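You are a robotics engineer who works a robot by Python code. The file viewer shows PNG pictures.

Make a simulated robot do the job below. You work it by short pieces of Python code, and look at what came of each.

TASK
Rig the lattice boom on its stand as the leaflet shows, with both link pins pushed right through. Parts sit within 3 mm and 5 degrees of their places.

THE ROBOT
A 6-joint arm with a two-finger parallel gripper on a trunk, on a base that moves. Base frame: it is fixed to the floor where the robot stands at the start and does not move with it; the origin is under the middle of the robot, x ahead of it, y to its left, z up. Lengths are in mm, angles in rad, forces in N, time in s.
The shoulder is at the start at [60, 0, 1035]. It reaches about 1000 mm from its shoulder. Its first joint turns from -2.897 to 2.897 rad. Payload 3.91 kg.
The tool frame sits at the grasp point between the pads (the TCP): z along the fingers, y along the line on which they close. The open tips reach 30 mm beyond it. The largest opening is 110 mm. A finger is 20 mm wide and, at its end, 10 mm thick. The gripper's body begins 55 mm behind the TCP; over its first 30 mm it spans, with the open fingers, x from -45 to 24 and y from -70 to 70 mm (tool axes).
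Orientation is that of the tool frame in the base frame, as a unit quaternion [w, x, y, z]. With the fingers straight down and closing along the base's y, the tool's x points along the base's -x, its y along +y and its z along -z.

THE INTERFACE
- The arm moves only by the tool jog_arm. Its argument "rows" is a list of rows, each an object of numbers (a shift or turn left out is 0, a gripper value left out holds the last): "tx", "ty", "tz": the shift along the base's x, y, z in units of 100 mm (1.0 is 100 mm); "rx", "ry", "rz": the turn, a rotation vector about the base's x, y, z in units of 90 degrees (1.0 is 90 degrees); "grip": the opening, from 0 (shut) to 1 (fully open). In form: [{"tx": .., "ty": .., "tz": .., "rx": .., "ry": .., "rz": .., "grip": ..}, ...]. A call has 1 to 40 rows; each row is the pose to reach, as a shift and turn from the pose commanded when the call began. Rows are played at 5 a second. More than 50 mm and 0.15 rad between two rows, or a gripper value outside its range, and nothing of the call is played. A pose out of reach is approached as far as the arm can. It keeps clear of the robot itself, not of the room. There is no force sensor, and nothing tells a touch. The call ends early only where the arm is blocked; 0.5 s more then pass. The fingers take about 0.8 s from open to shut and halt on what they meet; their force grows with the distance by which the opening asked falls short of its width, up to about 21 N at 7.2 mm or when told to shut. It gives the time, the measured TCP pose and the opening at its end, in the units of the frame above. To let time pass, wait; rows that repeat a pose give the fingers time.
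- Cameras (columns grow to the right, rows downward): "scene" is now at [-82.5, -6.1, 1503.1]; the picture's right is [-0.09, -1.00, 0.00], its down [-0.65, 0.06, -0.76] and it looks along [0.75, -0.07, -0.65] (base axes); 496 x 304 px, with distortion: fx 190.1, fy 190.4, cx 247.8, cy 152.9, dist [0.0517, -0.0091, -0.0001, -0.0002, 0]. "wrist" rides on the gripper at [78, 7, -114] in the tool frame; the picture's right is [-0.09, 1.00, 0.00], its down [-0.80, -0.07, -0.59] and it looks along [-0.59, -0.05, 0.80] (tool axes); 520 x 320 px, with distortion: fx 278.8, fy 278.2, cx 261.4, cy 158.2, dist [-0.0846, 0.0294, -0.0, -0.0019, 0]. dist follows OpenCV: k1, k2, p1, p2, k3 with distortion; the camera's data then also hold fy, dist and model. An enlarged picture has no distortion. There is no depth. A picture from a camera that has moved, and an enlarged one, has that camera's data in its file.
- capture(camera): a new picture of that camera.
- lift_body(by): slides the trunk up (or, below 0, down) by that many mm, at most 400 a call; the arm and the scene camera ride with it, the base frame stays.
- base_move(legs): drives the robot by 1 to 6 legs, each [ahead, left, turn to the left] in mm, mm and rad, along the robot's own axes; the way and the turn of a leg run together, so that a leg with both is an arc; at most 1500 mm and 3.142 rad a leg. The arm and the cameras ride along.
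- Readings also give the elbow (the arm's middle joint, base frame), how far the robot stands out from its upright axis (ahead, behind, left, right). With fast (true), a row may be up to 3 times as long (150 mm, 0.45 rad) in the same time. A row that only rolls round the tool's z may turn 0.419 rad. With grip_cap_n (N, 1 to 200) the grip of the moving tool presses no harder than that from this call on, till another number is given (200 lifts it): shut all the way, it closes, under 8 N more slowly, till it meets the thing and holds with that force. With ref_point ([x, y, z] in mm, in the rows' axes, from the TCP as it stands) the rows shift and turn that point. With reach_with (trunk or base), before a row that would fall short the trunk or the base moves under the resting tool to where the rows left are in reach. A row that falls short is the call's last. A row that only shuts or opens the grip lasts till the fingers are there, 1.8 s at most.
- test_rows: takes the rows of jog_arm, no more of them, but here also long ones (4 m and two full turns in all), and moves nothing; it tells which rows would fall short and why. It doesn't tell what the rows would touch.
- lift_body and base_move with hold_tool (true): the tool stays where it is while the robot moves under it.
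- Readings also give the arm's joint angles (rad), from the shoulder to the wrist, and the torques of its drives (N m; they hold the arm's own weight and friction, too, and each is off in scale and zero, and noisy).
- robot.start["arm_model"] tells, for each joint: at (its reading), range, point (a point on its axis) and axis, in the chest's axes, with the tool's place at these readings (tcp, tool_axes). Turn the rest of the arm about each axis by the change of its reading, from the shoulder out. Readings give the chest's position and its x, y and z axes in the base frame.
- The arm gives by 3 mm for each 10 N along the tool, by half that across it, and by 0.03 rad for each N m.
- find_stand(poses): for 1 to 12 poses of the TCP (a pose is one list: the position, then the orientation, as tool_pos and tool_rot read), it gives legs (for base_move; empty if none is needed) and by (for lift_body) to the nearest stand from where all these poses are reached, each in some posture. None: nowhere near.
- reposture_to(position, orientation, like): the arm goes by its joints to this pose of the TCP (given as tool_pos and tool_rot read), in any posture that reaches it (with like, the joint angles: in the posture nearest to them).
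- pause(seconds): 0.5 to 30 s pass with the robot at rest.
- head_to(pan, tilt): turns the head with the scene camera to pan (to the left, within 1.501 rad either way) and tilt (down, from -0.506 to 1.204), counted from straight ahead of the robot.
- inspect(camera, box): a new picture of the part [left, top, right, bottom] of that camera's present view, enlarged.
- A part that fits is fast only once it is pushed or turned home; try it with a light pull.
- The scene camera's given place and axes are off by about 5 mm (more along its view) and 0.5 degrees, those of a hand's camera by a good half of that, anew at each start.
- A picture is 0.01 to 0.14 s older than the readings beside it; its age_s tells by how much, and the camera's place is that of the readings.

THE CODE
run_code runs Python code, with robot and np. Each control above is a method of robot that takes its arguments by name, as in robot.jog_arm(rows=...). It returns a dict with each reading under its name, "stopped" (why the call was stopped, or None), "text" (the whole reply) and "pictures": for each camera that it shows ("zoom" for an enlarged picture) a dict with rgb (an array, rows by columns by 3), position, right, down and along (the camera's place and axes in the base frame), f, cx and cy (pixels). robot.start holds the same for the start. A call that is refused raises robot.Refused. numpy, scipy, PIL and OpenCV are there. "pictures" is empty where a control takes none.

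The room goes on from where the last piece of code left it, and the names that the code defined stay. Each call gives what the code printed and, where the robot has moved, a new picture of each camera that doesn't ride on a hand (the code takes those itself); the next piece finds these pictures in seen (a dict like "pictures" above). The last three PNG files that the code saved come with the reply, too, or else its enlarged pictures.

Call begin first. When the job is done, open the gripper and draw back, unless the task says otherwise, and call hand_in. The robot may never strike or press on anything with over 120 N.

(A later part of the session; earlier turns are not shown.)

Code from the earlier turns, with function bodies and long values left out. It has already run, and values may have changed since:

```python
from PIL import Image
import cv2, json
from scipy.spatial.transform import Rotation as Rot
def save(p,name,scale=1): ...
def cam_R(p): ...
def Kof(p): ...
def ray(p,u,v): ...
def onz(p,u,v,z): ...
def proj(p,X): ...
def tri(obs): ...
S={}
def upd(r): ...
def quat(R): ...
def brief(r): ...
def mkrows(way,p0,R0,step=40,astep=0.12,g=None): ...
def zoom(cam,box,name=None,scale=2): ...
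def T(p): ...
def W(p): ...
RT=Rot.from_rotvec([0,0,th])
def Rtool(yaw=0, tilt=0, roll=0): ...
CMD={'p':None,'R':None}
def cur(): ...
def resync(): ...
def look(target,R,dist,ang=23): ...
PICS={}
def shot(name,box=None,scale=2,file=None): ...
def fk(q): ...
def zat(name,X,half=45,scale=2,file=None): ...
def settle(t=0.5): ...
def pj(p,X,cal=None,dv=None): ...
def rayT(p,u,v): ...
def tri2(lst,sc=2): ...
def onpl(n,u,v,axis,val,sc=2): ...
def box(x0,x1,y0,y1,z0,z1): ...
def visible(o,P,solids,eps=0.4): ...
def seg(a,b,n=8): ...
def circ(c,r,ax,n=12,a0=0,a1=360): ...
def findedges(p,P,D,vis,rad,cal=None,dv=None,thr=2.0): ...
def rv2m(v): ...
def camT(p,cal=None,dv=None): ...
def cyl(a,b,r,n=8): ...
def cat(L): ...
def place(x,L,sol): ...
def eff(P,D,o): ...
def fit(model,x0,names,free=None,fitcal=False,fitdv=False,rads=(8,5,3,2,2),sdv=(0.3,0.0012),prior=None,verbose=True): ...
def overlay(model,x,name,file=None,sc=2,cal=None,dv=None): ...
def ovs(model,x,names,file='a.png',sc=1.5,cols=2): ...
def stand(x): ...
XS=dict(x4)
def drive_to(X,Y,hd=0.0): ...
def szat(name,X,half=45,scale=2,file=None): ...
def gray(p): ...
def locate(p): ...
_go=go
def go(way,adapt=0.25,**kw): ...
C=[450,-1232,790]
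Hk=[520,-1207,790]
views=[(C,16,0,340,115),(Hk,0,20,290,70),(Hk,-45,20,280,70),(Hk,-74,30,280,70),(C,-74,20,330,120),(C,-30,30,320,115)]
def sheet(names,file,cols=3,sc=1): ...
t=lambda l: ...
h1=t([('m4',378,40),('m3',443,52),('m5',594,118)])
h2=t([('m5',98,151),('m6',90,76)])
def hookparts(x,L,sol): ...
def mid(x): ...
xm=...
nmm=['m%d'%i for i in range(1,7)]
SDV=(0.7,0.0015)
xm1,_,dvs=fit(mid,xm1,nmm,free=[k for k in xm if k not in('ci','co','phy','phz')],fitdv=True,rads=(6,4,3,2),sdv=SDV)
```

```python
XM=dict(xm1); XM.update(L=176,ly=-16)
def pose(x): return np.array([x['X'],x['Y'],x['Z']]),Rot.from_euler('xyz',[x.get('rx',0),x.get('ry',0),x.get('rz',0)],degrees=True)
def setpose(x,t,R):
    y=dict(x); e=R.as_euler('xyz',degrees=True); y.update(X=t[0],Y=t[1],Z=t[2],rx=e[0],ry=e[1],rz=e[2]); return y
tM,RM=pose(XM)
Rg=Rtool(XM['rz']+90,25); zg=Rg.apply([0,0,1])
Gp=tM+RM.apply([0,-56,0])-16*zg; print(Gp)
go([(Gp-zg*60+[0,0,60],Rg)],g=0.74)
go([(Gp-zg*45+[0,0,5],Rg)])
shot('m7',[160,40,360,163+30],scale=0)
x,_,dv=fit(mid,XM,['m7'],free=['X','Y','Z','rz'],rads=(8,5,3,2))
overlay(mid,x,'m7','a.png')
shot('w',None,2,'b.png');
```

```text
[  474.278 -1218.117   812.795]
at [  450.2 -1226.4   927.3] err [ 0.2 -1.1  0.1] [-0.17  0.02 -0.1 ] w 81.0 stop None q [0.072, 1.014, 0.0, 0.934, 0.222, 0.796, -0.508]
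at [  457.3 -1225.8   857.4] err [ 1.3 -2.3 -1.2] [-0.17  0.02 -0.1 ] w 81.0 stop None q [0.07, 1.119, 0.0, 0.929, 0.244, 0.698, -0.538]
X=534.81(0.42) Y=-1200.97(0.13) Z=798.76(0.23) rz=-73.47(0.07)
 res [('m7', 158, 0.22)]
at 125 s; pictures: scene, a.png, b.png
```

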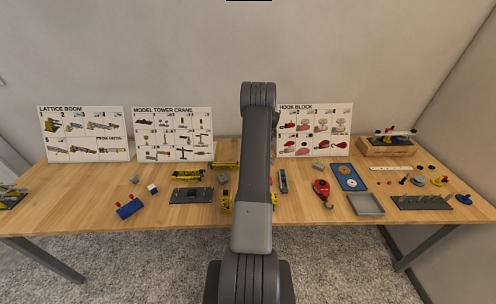

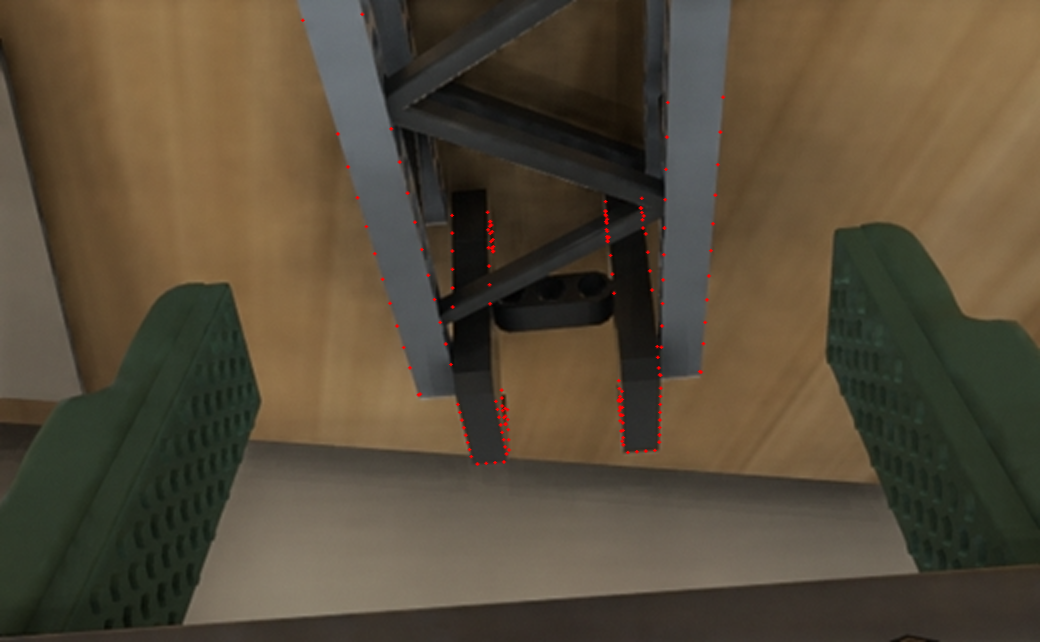

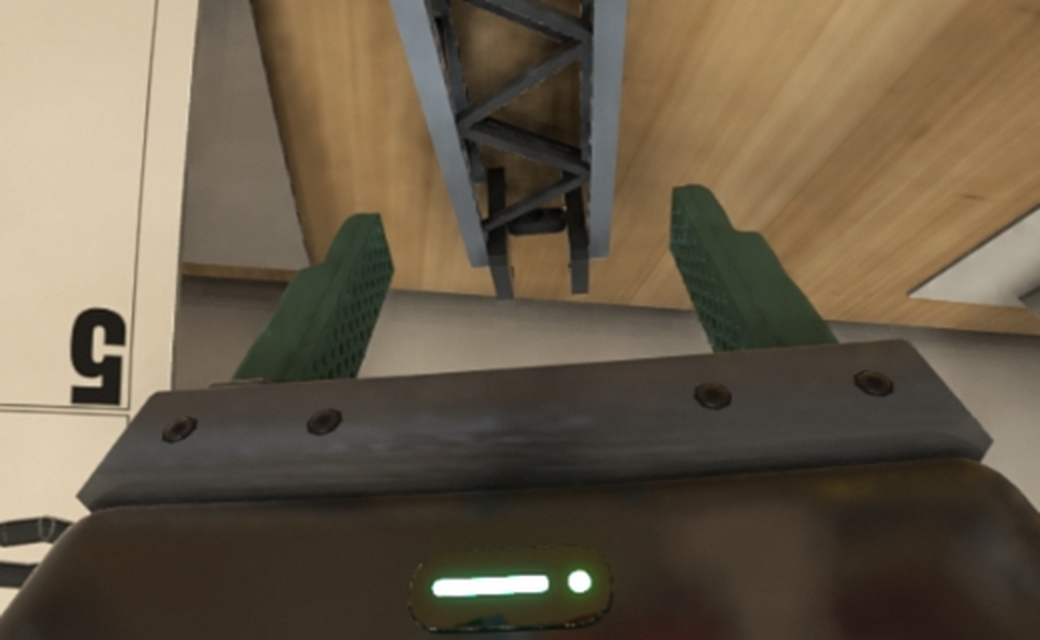

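```python
def toolpose(p): return T(p['tp']),RT.inv()*p['tR']
def intool(n,u,v,axis,val,sc=2):
    p=PICS[n]; o,w=rayT(p,(u+.5)/sc-.5,(v+.5)/sc-.5); t,R=toolpose(p); o=R.inv().apply(o-t); w=R.inv().apply(w); return (o+w*(val-o[axis])/w[axis]).round(2)
for uv in [(229,284),(261,401),(835,230),(826,355)]: print(intool('m7',*uv,2,30))
p=PICS['m7']; t,R=toolpose(p); o,Rc=camT(p); print('cam in tool',R.inv().apply(o-t), R.inv().apply(T(p['position'])-t))
go([(Gp-zg*20,Rg)],step=15)
go([(Gp,Rg)],step=10)
shot('w',None,2,'a.png');
```

```text
[  9.74 -40.97  30.  ]
[ -9.36 -40.96  30.  ]
[ 9.76 42.34 30.  ]
[-9.49 42.29 30.  ]
cam in tool [  75.673    6.711 -115.171] [  78.633    7.203 -114.43 ]
at [  465.  -1220.2   830.9] err [-1.2  0.3 -0. ] [-0.17  0.02 -0.1 ] w 81.0 stop None q [0.061, 1.175, 0.0, 0.892, 0.246, 0.677, -0.534]
at [  473.6 -1216.    814.9] err [-0.7  2.2  2.1] [-0.17  0.02 -0.1 ] w 81.0 stop None q [0.052, 1.216, 0.0, 0.853, 0.243, 0.672, -0.525]
at 128 s; pictures: scene, a.png
```

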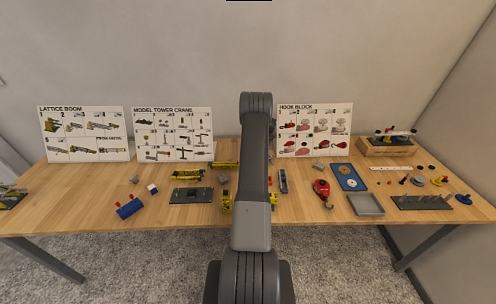

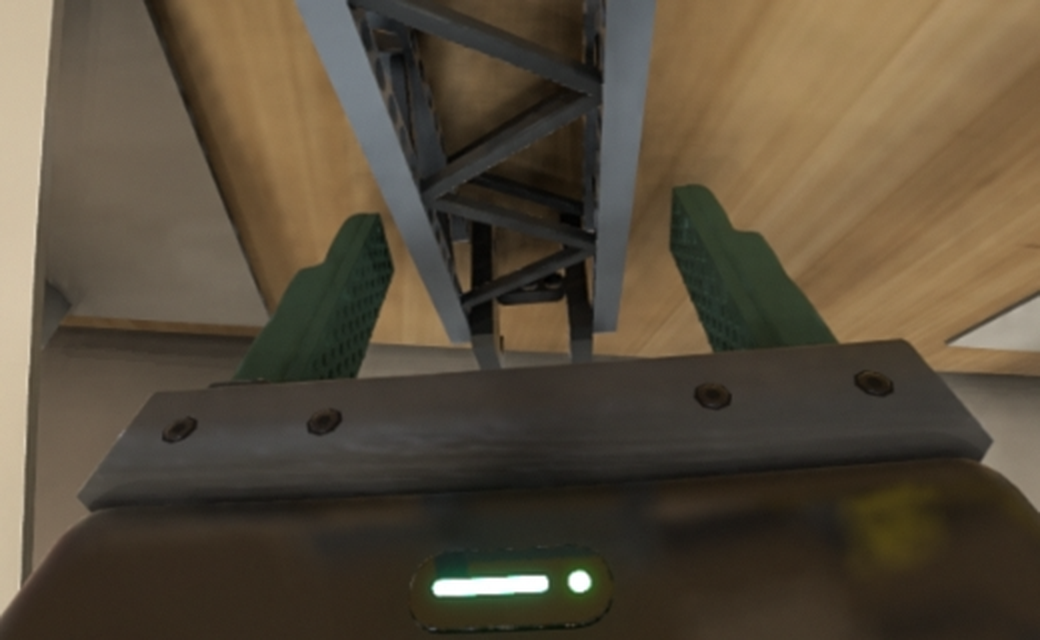

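```python
os_=[];Rs=[]
for n,p in PICS.items():
    if 'tp' in p:
        camT(p); t,R=toolpose(p); os_.append(R.inv().apply(p['_o']-t)); Rs.append(R.inv()*Rot.from_matrix(p['_R']))
MO=np.median(os_,0); MR=Rot.concatenate(Rs).mean(); print(MO,np.std(os_,0))
def toolpose(p):
    camT(p); R=Rot.from_matrix(p['_R'])*MR.inv(); return p['_o']-R.apply(MO),R
def grip(g,n=2,**kw):
    r=upd(robot.jog_arm(rows=[dict(grip=g)]*n,**kw)); r=settle(); print('width',r['gripper_width'],r['stopped']); return r
Gp2=Gp+RM.apply([0,5,0])
go([(Gp2,Rg)],step=10)
grip(0.6); grip(0.0)
shot('m8',[160,20,360,143+50],scale=0)
x,_,dv=fit(mid,XM,['m8'],free=['X','Y','Z','rz'],rads=(8,5,3,2))
go([(Gp2+[0,0,30],Rg)],step=10)
shot('w',None,2,'a.png');
```

```text
[  77.829    6.426 -113.58 ] [0.761 1.024 0.735]
at [  477.2 -1216.3   812.5] err [-1.9  0.4 -0.3] [ 0.42 -0.05 -0.12] w 81.0 stop None q [0.056, 1.227, 0.0, 0.827, 0.251, 0.691, -0.527]
width 66.2 None
width 55.0 None
X=532.38(0.41) Y=-1200.09(0.12) Z=798.18(0.14) rz=-73.30(0.05)
 res [('m8', 161, 0.38)]
at [  479.6 -1214.7   844.3] err [0.6 2.  1.5] [-0.04  0.23 -0.06] w 55.0 stop None q [0.052, 1.183, 0.0, 0.829, 0.227, 0.733, -0.501]
at 134 s; pictures: scene, a.png
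```

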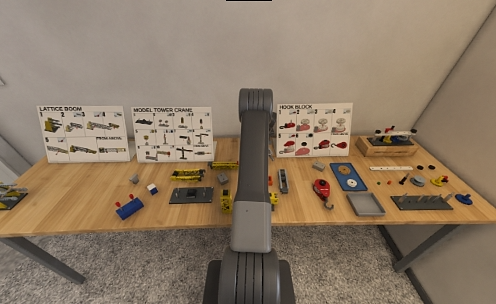

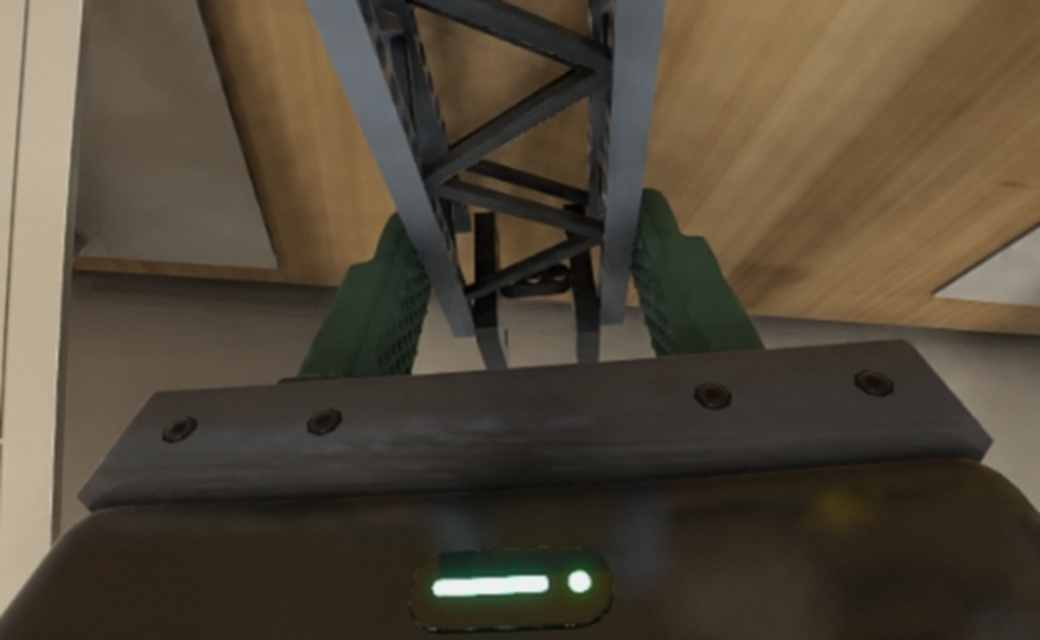

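```python
go([(Gp2+[-20,5,120],Rg),([400,-1200,1000],Rg),([200,-1150,1050],Rtool(16,25))],step=30)
def bodymask(uv,p):
    # True where the gripper's body does not hide the pixel
    xy=(uv-[p['cx'],p['cy']])/p['f']; return xy[:,1]<(183-158.2)/278.2-0.068*xy[:,0]-0.006
def wshot(name,box):
    p=shot(name,box,scale=0); p['mask']=lambda uv,p=p:bodymask(uv,p); return p
def inhand(model,x,rel,names,free=('X','Y','Z','rx','ry','rz'),rads=(8,5,3,2),prior=None):
    t,R=toolpose(PICS[names[0]]); x0=setpose(x,t+R.apply(rel[0]),R*rel[1])
    x1,_,_=fit(model,x0,names,free=list(free),rads=rads,prior=prior); a,b=pose(x1)
    return (R.inv().apply(a-t),R.inv()*b),x1
t,R=toolpose(PICS['m8']); a,b=pose(x); REL0=(R.inv().apply(a-t),R.inv()*b)
def mid2(x):
    P,D,sol=mid(x); L=[]
    for s in (-1,1):
        L+=[seg([s*12,-23,-39],[s*19.4,-23,-39],5),seg([s*20,-8.3,3.0],[s*28,-8.3,3.0],0)][:1]
    P2,D2,_=place(x,L,[]); return np.r_[P,P2],np.r_[D,D2],sol
wshot('h1',[130,0,390,190]); wshot('h2',[205,100,325,185])
REL,x=inhand(mid2,XM,REL0,['h1','h2'])
print(REL0[0],REL0[1].as_euler('xyz',degrees=True)); print(REL[0],REL[1].as_euler('xyz',degrees=True))
ovs(mid2,x,['h1','h2'],'a.png',sc=2,cols=1)
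```

```text
at [  198.  -1148.6  1050.5] err [-2.   1.4  0.5] [0.1  0.05 0.33] w 55.0 stop None q [-0.063, 0.34, 0.0, 1.712, 0.166, 0.67, -0.356]
X=253.96(0.18) Y=-1132.37(0.05) Z=1033.96(0.12) rx=-0.11(0.13) ry=-0.44(0.08) rz=-73.42(0.03)
 res [('h1', 164, 0.29), ('h2', 129, 0.25)]
[-44.108   0.039  37.828] [155.114  -0.027 -90.362]
[-46.669  -0.008  39.101] [154.975   0.297 -90.446]
at 138 s; pictures: scene, a.png
```

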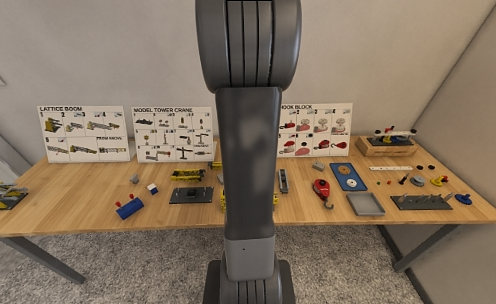

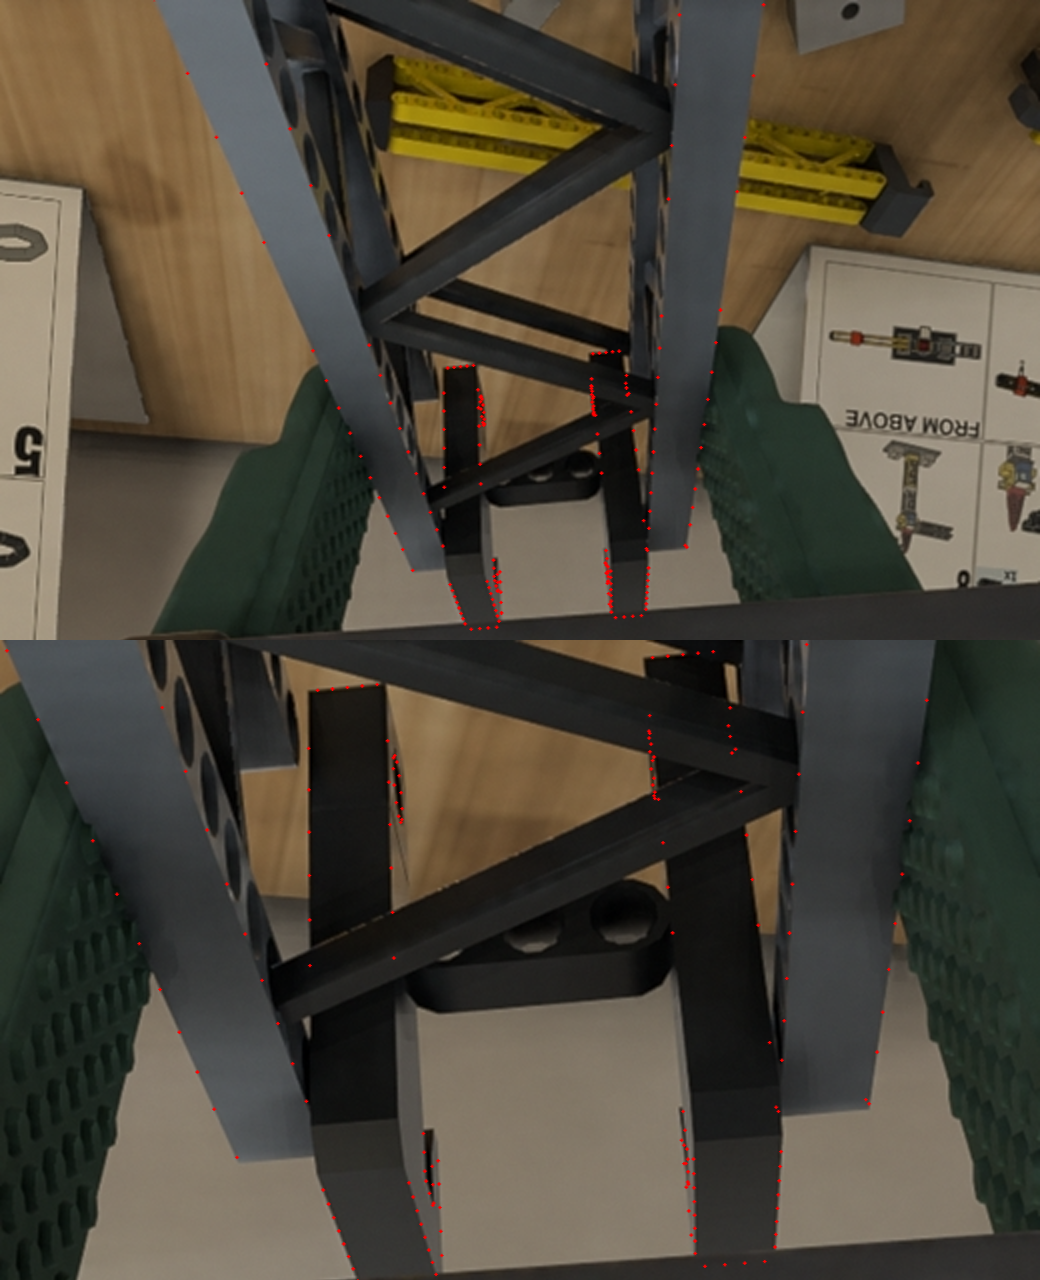

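```python
drive_to(-420,-1100); drive_to(-420,-460)
def tool_for(t,R,rel):
    Rt=R*rel[1].inv(); return (np.array(t,float)-Rt.apply(rel[0]),Rt)
tS,RS=pose(XS)
tg=tool_for(tS+[0,-15,70],RS,REL); print(tg[0],tg[1].as_euler('xyz',degrees=True))
go([([140,-330,1020],tg[1]),tg],step=35)
robot.head_to(pan=0.45,tilt=0.8)
szat('sc',tS+[0,-50,20],65,file='b.png')
shot('w',None,2,'a.png');
```

```text
base [ -424.873 -1099.471     0.   ] -0.027000000000000024 None tool [  109.263 -1125.234  1050.5  ]
base [-420.707 -470.443    0.   ] -0.03200000000000003 None tool [ 115.937 -502.161 1050.5  ]
[ 153.051 -212.689  929.808] [179.495  25.021 -90.423]
at [ 155.5 -208.6  931.4] err [2.5 4.1 1.6] [ 0.09 -0.25 -0.03] w 55.0 stop None q [-0.469, 0.796, 0.0, 1.314, 0.511, 0.906, -1.424]
at 151 s; pictures: scene, b.png, a.png
```

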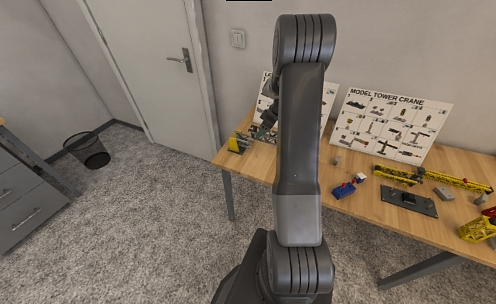

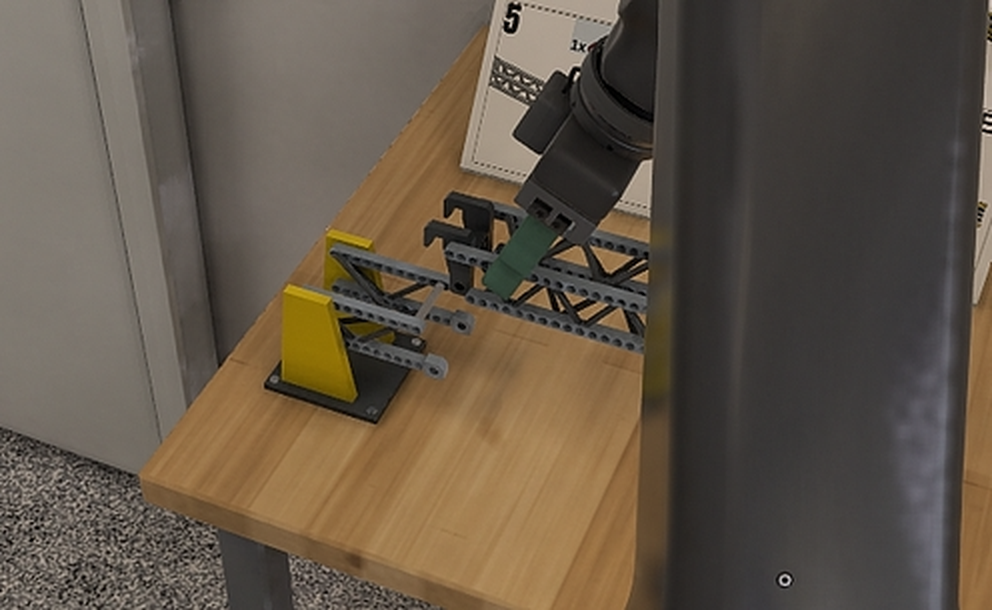

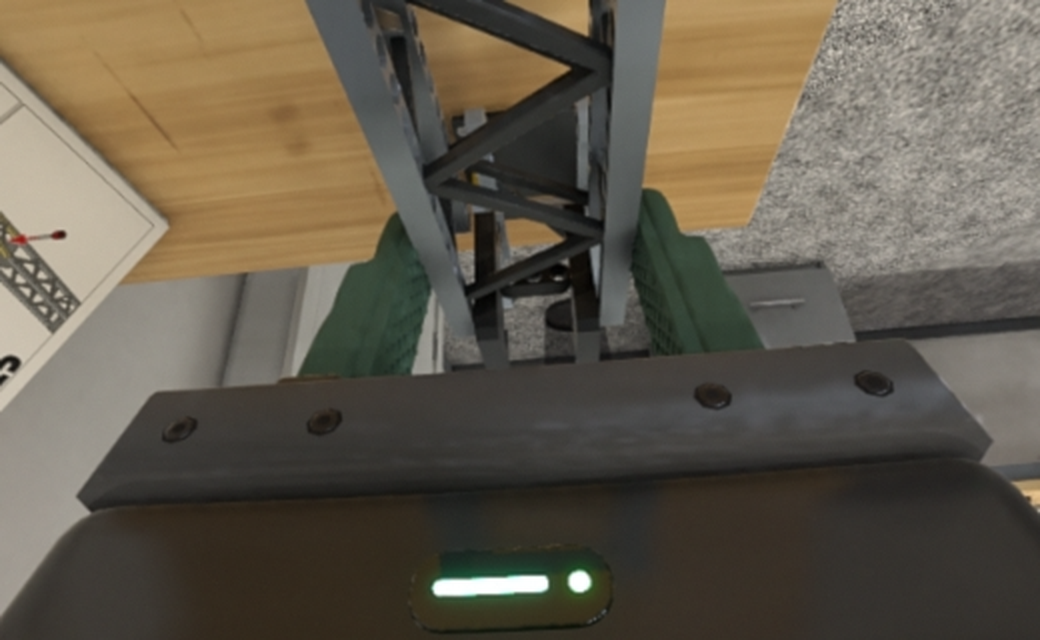

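```python
def inlocal(n,u,v,x,axis,val,sc=2):
    o,w=rayT(PICS[n],(u+.5)/sc-.5,(v+.5)/sc-.5); t,R=pose(x); o=R.inv().apply(o-t); w=R.inv().apply(w); return (o+w*(val-o[axis])/w[axis]).round(1)
for uv in [(345,0),(670,120),(365,315),(655,405),(430,500)]: print(inlocal('h1',*uv,x,2,0))
for uv in [(430,285),(630,340)]: print(inlocal('h1',*uv,x,2,-32))
print(inlocal('h1',545,485,x,1,-19))
wshot('k1',[195,40,335,126+30])
PICS['k1']['rgb'].shape
overlay(stand,XS,'k1','a.png',sc=2.5);
```

```text
[  11.6 -125.1    0. ]
[ -20.4 -107.9    0. ]
[ 20.2 -82.5   0. ]
[-20.5 -55.5   0. ]
[ 20.4 -32.6   0. ]
[ 16.4 -54.7 -32. ]
[-20.1 -34.3 -32. ]
[ -0.7 -19.   -9.5]
at 151 s; pictures: a.png
```

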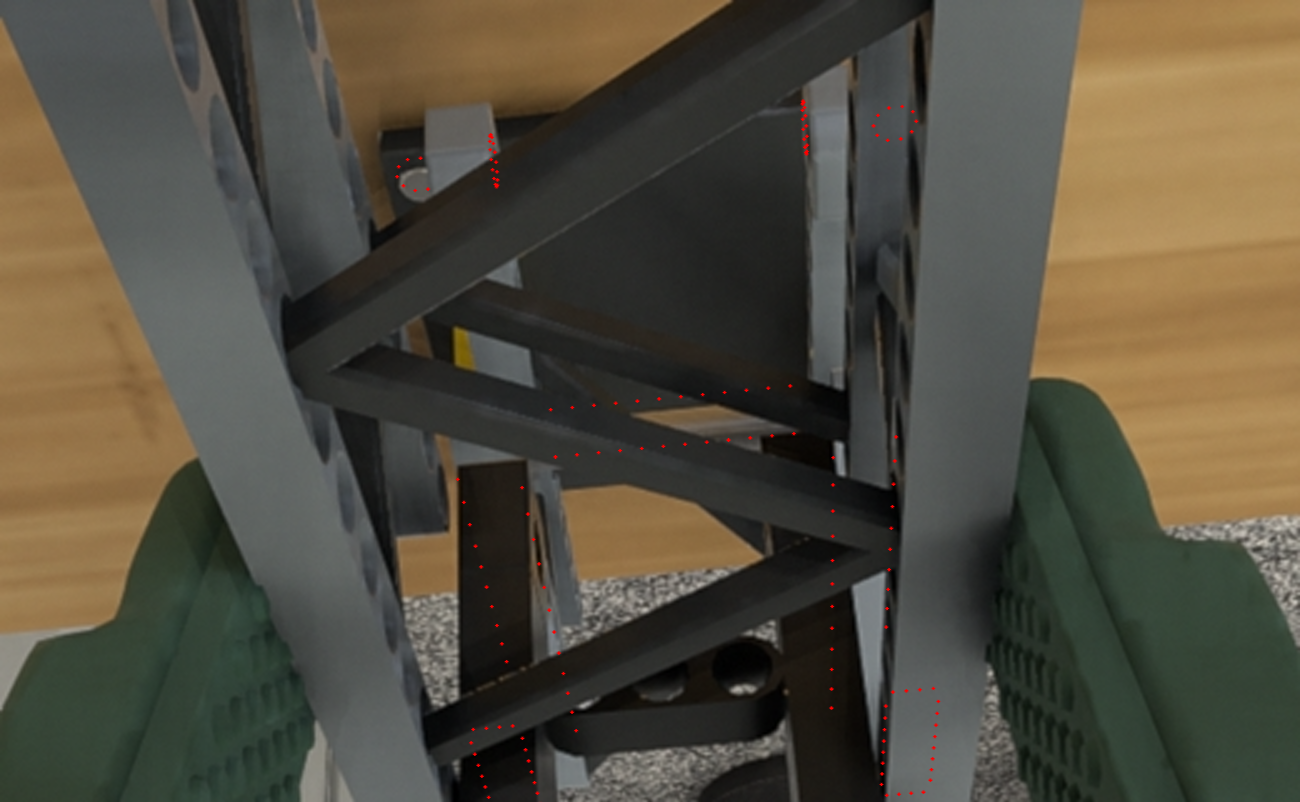

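```python
def bar(a,b,r):
    a=np.array(a,float);b=np.array(b,float); return np.array([q+d for q in (a,b) for d in np.r_[np.eye(3),-np.eye(3)]*r])
def midocc(x):
    sol=mid(x)[2]; ex=[]
    ys=[-32,-56,-82,-108,-132,-158]
    for i in range(5):
        s=1 if i%2==0 else -1
        ex+=[bar([s*21,ys[i],0],[-s*21,ys[i+1],0],3.4),bar([-s*21,ys[i],-32],[s*21,ys[i+1],-32],3.4)]
    ex.append(box(-12,12,-23,-14,-14,-5))
    for s in (-1,1): ex.append(box(s*22,s*26,-176,-26,-30,0))
    return sol+place(x,[seg([0,0,0],[1,0,0])],ex)[2]
def fingers(p,w):
    t,R=toolpose(p); return [t+R.apply(box(-11,11,s*w/2,s*(w/2+12),10,31)) for s in (-1,1)]+[t+R.apply(box(-11,11,s*w/2,s*(w/2+22),-55,12)) for s in (-1,1)]
def heldpose(p,x,rel):
    t,R=toolpose(p); return setpose(x,t+R.apply(rel[0]),R*rel[1])
def occmask(p,sol,grow=3):
    H,Wd=p['rgb'].shape[:2]; m=np.zeros((H,Wd),np.uint8); o,R=camT(p)
    for V in sol:
        if (((V-o)@R)[:,2]<5).any():
            z=((V-o)@R)[:,2]; good=V[z>=5]
            if not len(good): continue
            V=np.r_[good,[g+(b-g)*(zg_-5)/(zg_-zb) for g,zg_ in zip(good,z[z>=5]) for b,zb in zip(V[z<5],z[z<5])]]
        uv=np.clip(pj(p,V),-20000,20000); cv2.fillConvexPoly(m,cv2.convexHull(np.round(uv).astype(np.int32)),1)
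    m=cv2.dilate(m,np.ones((2*grow+1,2*grow+1),np.uint8))
    def f(uv):
        i=np.clip(np.round(uv).astype(int),0,[Wd-1,H-1]); return (m[i[:,1],i[:,0]]==0)&bodymask(uv,p)
    return f
def lugedges(y0,L):
    for s in (-1,1):
        for xx in (s*19.95,s*28.1):
            L+=[seg([xx,y0-20,-25],[xx,y0-9,-25],5),seg([xx,y0-23,-28],[xx,y0-23,-36],4),seg([xx,y0-23,-28],[xx,y0-20,-25],2)]
        for xx in (s*20.05,s*27.95): L+=[seg([xx,y0-6,-28.3],[xx,y0+40,-28.3],8),seg([xx,y0-6,0],[xx,y0-4,3.2],2)]
        L+=[seg([s*20,y0-23,-36],[s*28,y0-23,-36],4)]
def stand2(x):
    P,D,sol=stand(x); L=[]; lugedges(0,L); P2,D2,_=place(x,L,[]); return np.r_[P,P2],np.r_[D,D2],sol
ns=[]
for i,off in enumerate([(-75,-15,70),(-75,-50,50),(75,-50,70),(75,-10,75)]):
    way=[tool_for(tS+off,RS,REL)]
    if i==2: way=[tool_for(tS+[-75,-50,70],RS,REL)]+way
    go(way,quiet=True,step=30); n='k%d'%(i+2)
    p=robot.capture(camera='wrist')['pictures']['wrist']; u,v=pj(p,tS+[0,20,-30])[0]; v=max(v,50)
    p=wshot(n,[float(u-80),float(v-49),float(u+80),float(v+49)]); p['mask']=occmask(p,midocc(heldpose(p,XM,REL))+fingers(p,55)); ns.append(n)
XS2,_,dvs=fit(stand2,XS,ns,free=['X','Y','Z','rz'],rads=(10,7,4))
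XS2,_,dvs=fit(stand2,XS2,ns,free=['X','Y','Z','rz'],fitdv=True,sdv=SDV,rads=(6,4,3,2))
for n,dv in zip(ns,dvs): PICS[n]['dv']=dv
ovs(stand2,XS2,ns)
```

```text
X=152.41(0.03) Y=-139.34(0.07) Z=843.97(0.06) rz=-0.30(0.09)
 res [('k2', 98, 0.64), ('k3', 65, 2.77), ('k4', 43, 2.45), ('k5', 102, 1.09)]
X=153.07(0.38) Y=-138.72(0.48) Z=844.21(0.44) rz=-0.00(0.09)
 res [('k2', 95, 0.26), ('k3', 61, 0.27), ('k4', 50, 0.29), ('k5', 98, 0.3)]
 dv [0.57 0.49 0.49 0.46]
at 157 s; pictures: scene, a.png
```

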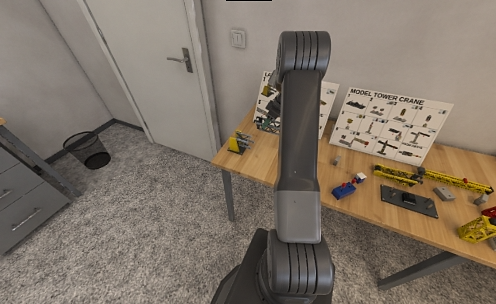

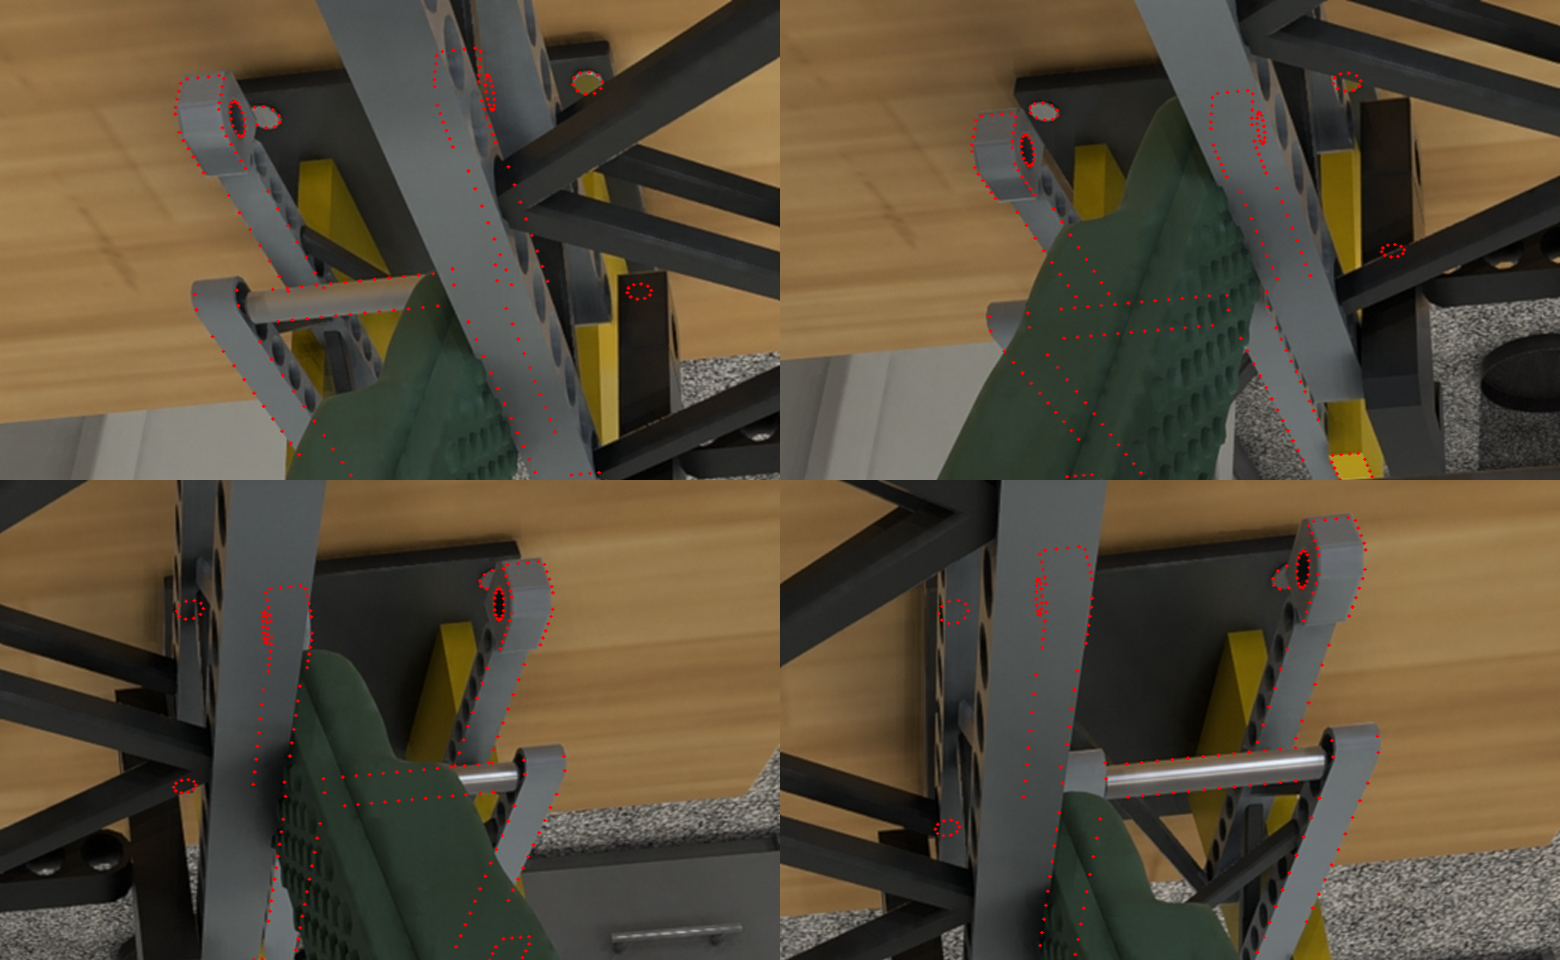

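```python
go([tool_for(tS+[0,-10,70],RS,REL),tool_for(tS+[0,-1,24],RS,REL)],step=20)
def measure(model,xh,target,xt,home,show=True,w=55,occ=None):
    global REL
    wshot('h1',[150,10,380,185]); wshot('h2',[205,85,335,178])
    for n in ('h1','h2'): PICS[n]['position']=PICS['h1']['position']
    for k in ('right','down','along'): PICS['h2'][k]=PICS['h1'][k]
    p=PICS['h1']; t,R=toolpose(p); x0=setpose(xh,t+R.apply(REL[0]),R*REL[1])
    xa,_,_=fit(model,x0,['h1','h2'],free=['X','Y','Z','rx','ry','rz'],rads=(4,3,2),prior=dict(X=1,Y=2,Z=2,rx=2,ry=2,rz=2),verbose=False)
    a,b=pose(xa); rel=(R.inv().apply(a-t),R.inv()*b)
    print('slip',(rel[0]-REL[0]).round(2),np.degrees((rel[1]*REL[1].inv()).as_rotvec()).round(2))
    for n in ('h1','h2'): PICS[n]['mask']=occmask(PICS[n],(occ or midocc)(xa)+fingers(p,w),2)
    xb,_,_=fit(target,xt,['h1','h2'],free=['X','Y','Z'],rads=(7,5,3,2),prior=dict(X=.3,Y=.7,Z=.7))
    d=a-(pose(xb)[0]+home); print('wrist: offset',d.round(2),'rot',np.round([xa['rx'],xa['ry'],xa['rz']],2),' by readings',(a-pose(xt)[0]-home).round(2))
    if show:
        im=overlay(target,xb,'h2',sc=2); Image.fromarray(im).save('a.png')
    return xa,xb,d
xa,xb,d=measure(mid2,XM,stand2,XS,np.zeros(3))
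szat('sc',tS+[0,-20,-5],38,file='b.png',scale=2.5);
```

```text
at [ 153.4 -198.7  882.3] err [ 0.4 -0.  -1.5] [-0.23  0.27 -0.11] w 55.0 stop None q [-0.485, 0.88, 0.0, 1.318, 0.545, 0.829, -1.461]
slip [ 0.01 -0.02 -0.12] [-0.03 -0.09  0.05]
X=153.07(0.08) Y=-136.84(0.55) Z=843.77(0.43)
 res [('h1', 9, 0.53), ('h2', 16, 0.38)]
wrist: offset [ 0.79 -4.93 21.4 ] rot [-0.18  0.35 -0.08]  by readings [ 0.71 -2.91 21.06]
at 160 s; pictures: scene, a.png, b.png
```

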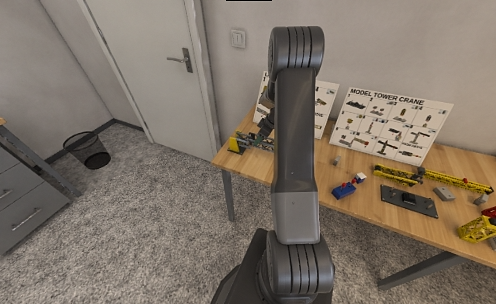

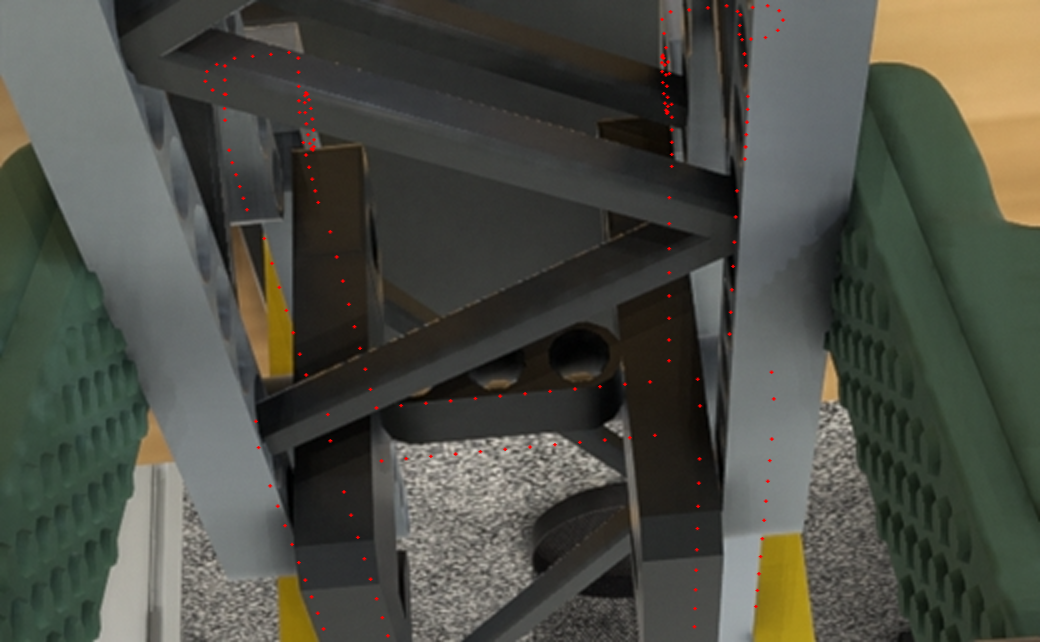

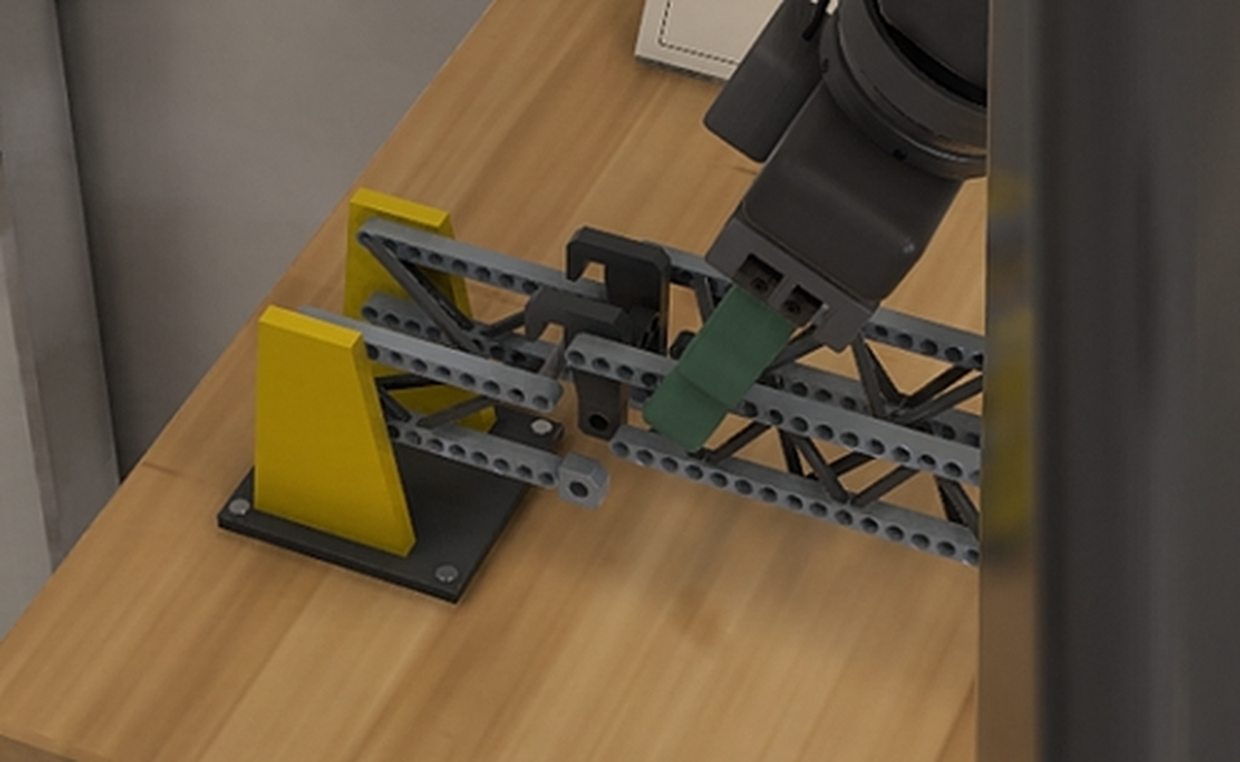

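```python
def techholes(L,xx,ys,z,r=2.6,n=8):
    for y in ys: L.append(circ([xx,y,z],r,0,n))
def stand3(x):
    P,D,sol=stand2(x); L=[]
    techholes(L,-28,np.arange(-2.5,50,8),0); techholes(L,-28,np.arange(-5,45,8),-32)
    L+=[seg([-28,-4,-3.7],[-28,50,-3.7],8),seg([-28,-4,-35.7],[-28,40,-35.7],8),seg([-36,90,7],[-36,90,-78],8)]
    P2,D2,_=place(x,L,[]); return np.r_[P,P2],np.r_[D,D2],sol
p=PICS['sc']; hole=tS+[-28.1,-16,-32]
o,w=rayT(p,(578.5)/2.5-.5,488.5/2.5-.5); q=o+w*((hole-o)@w); print(hole-q)
_,Rc=camT(p); SCAL=np.r_[Rc.T@(hole-q),0,0,0]
def screg(n,model,x):
    PICS[n].pop('dv',None)
    _,_,dv=fit(model,x,[n],free=[],fitdv=True,sdv=(3,0.004),rads=(4,3,2,1.5),verbose=False); PICS[n]['dv']=dv[0]; return dv[0]
print(screg('sc',stand3,XS))
def mid3(x):
    P,D,sol=mid2(x); L=[]
    techholes(L,-28,np.arange(-11.9,-30,-8),0); techholes(L,-28,np.arange(-27.3,-140,-8),-32)
    P2,D2,_=place(x,L,[]); return np.r_[P,P2],np.r_[D,D2],sol
x0=dict(xa); x0['X']=tS[0]+d[0]
xs_,_,_=fit(mid3,x0,['sc'],free=['Y','Z','rx'],rads=(4,3,2,1.5))
print(pose(xs_)[0]-tS)
def both(x):
    a=stand3(XS);b=mid3(x); return np.r_[a[0],b[0]],np.r_[a[1],b[1]],a[2]+b[2]
overlay(both,xs_,'sc','a.png',sc=3);
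```

```text
[-2.613  0.651 -2.181]
[-1.731  0.528  0.716  0.    -0.001 -0.001]
Y=-141.65(0.10) Z=865.84(0.15) rx=-0.09(0.11)
 res [('sc', 322, 0.27)]
[ 0.788 -2.786 21.725]
at 160 s; pictures: a.png
```

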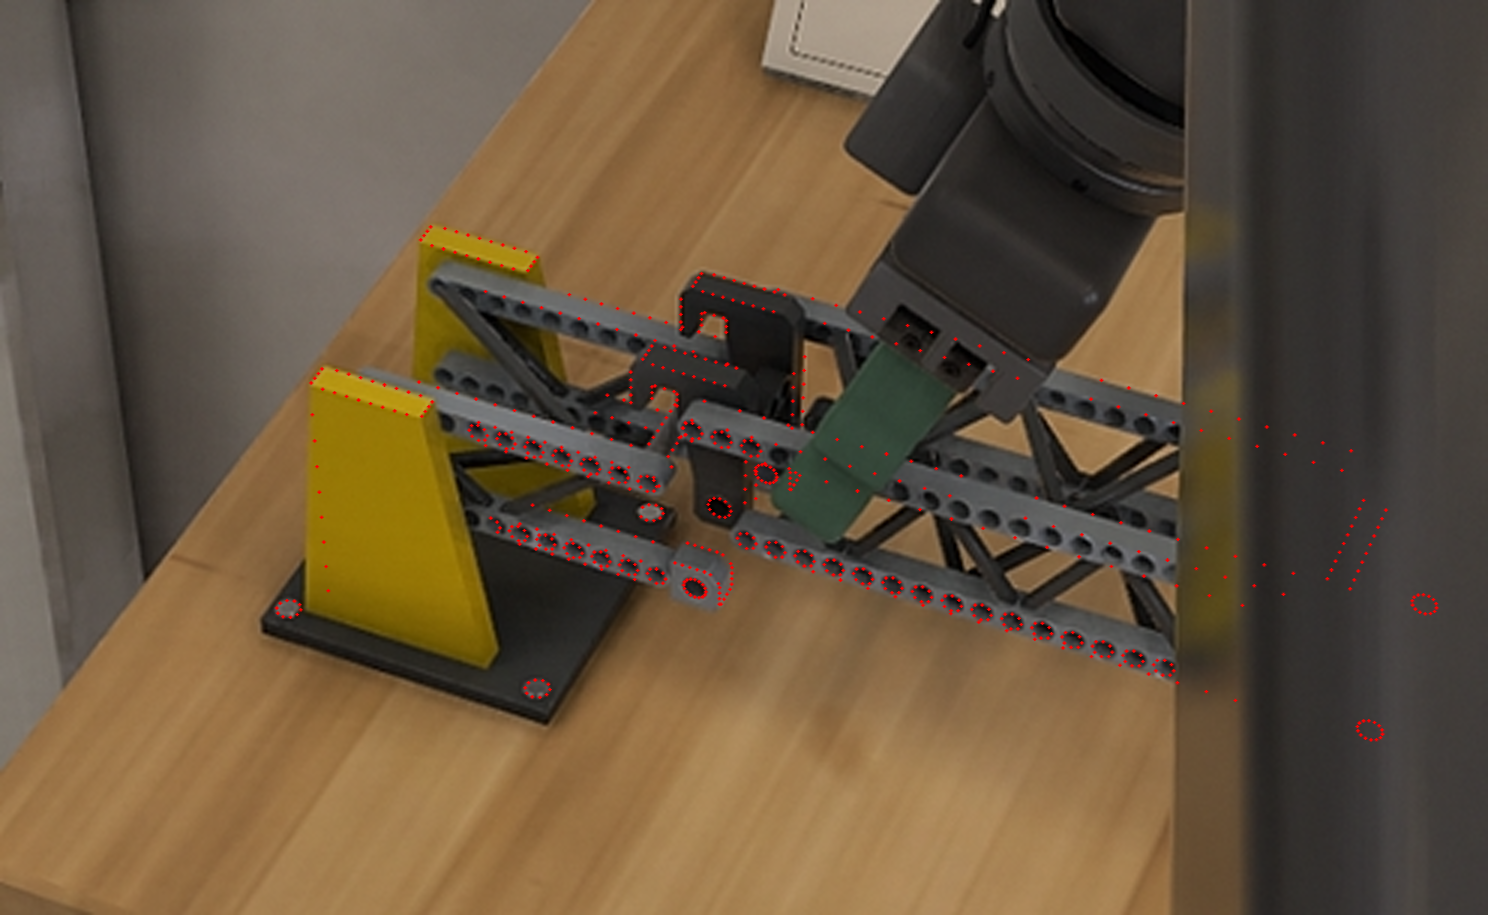

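```python
def nudge(d,rot=None,about=None,step=3,n=0):
    p=T(CMD['p']); R=RT.inv()*CMD['R']
    if rot is not None:
        Q=Rot.from_rotvec(np.radians(rot)); about=p if about is None else np.array(about); p=about+Q.apply(p-about); R=Q*R
    r=_go((p+np.array(d,float),R),step=step,test=False,quiet=True); return settle()
def stand3(x):
    P,D,sol=stand2(x); L=[]
    techholes(L,-28,np.arange(-2.5,50,8),0); techholes(L,-28,np.arange(-5,45,8),-32)
    L+=[seg([-28,-4,-3.7],[-28,50,-3.7],8),seg([-28,-4,-35.7],[-28,40,-35.7],8)]
    P2,D2,_=place(x,L,[]); return np.r_[P,P2],np.r_[D,D2],sol
def meas1():
    xa,xb,d=measure(mid2,XM,stand2,XS,np.zeros(3),show=False)
    szat('sc',tS+[0,-20,-5],38,scale=0); screg('sc',stand3,XS)
    x0=dict(xa); x0['X']=tS[0]+d[0]
    xs_,_,_=fit(mid3,x0,['sc'],free=['Y','Z','rx'],rads=(4,3,2,1.5),verbose=False)
    e=pose(xs_)[0]-tS; print('OFFSET',e.round(2),'pitch',round(xs_['rx'],2),'tq',S['r']['joint torques'])
    a=overlay(stand2,xb,'h2',sc=2); b=cv2.resize(PICS['sc']['rgb'][40:260,90:440],None,fx=1040/350,fy=1040/350,interpolation=cv2.INTER_CUBIC)
    Image.fromarray(np.vstack([a,b])).save('a.png'); return e
nudge([-0.8,2.2,-5],rot=[0,-0.2,0],about=tS+[0,0,10]); e=meas1()
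```

```text
slip [-0.02 -0.03 -0.05] [-0.05 -0.08  0.06]
X=153.41(0.07) Y=-138.54(0.37) Z=843.89(0.28)
 res [('h1', 13, 0.26), ('h2', 21, 0.24)]
wrist: offset [-0.98 -0.77 17.32] rot [ 0.07 -0.02 -0.07]  by readings [-0.71 -0.45 17.09]
OFFSET [-0.98 -1.32 17.36] pitch 0.03 tq [-0.97, -22.61, -0.69, -6.27, -0.24, 0.1, -0.12]
at 161 s; pictures: scene, a.png
```

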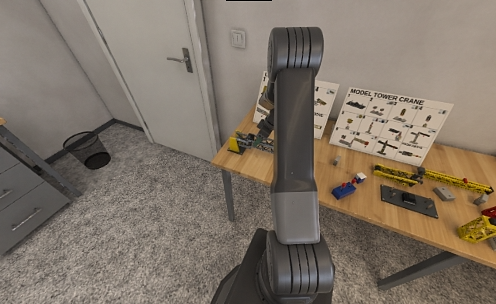

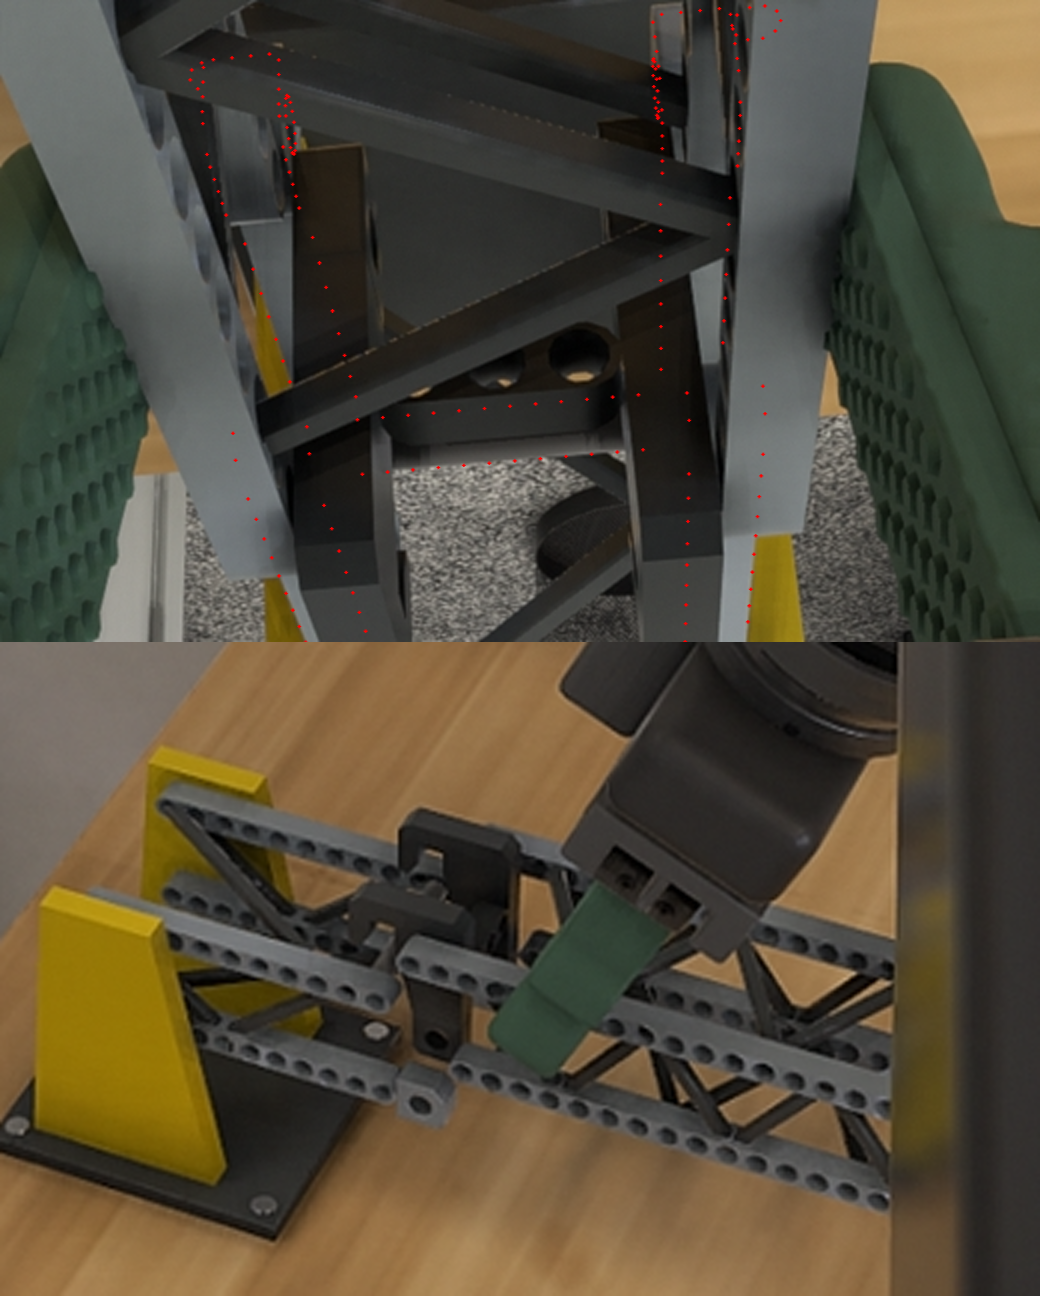

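```python
nudge([0.7,0.8,-1.5]); e=meas1()
if abs(e[0])<0.5:
    nudge([-e[0]*0.5,0,-4],step=2); e=meas1()
```

```text
slip [ 0.01 -0.01 -0.12] [-0.04 -0.12  0.05]
X=153.45(0.06) Y=-138.37(0.37) Z=844.64(0.28)
 res [('h1', 15, 0.44), ('h2', 24, 0.41)]
wrist: offset [-0.01  1.09 15.99] rot [ 0.1  -0.08 -0.14]  by readings [ 0.29  1.58 16.51]
OFFSET [-0.01  0.84 15.77] pitch -0.05 tq [-0.96, -22.4, -0.68, -5.78, -0.3, 0.11, -0.1]
slip [-0.03 -0.04 -0.08] [-0.05 -0.09  0.07]
X=152.70(0.07) Y=-139.02(0.45) Z=844.39(0.24)
 res [('h1', 19, 0.31), ('h2', 20, 0.18)]
wrist: offset [ 0.44  2.23 11.99] rot [ 0.13 -0.07 -0.11]  by readings [-0.02  2.07 12.26]
OFFSET [ 0.44  1.25 12.13] pitch 0.0 tq [-0.94, -22.94, -0.76, -6.1, -0.35, 0.15, -0.03]
at 163 s; pictures: scene, a.png
```

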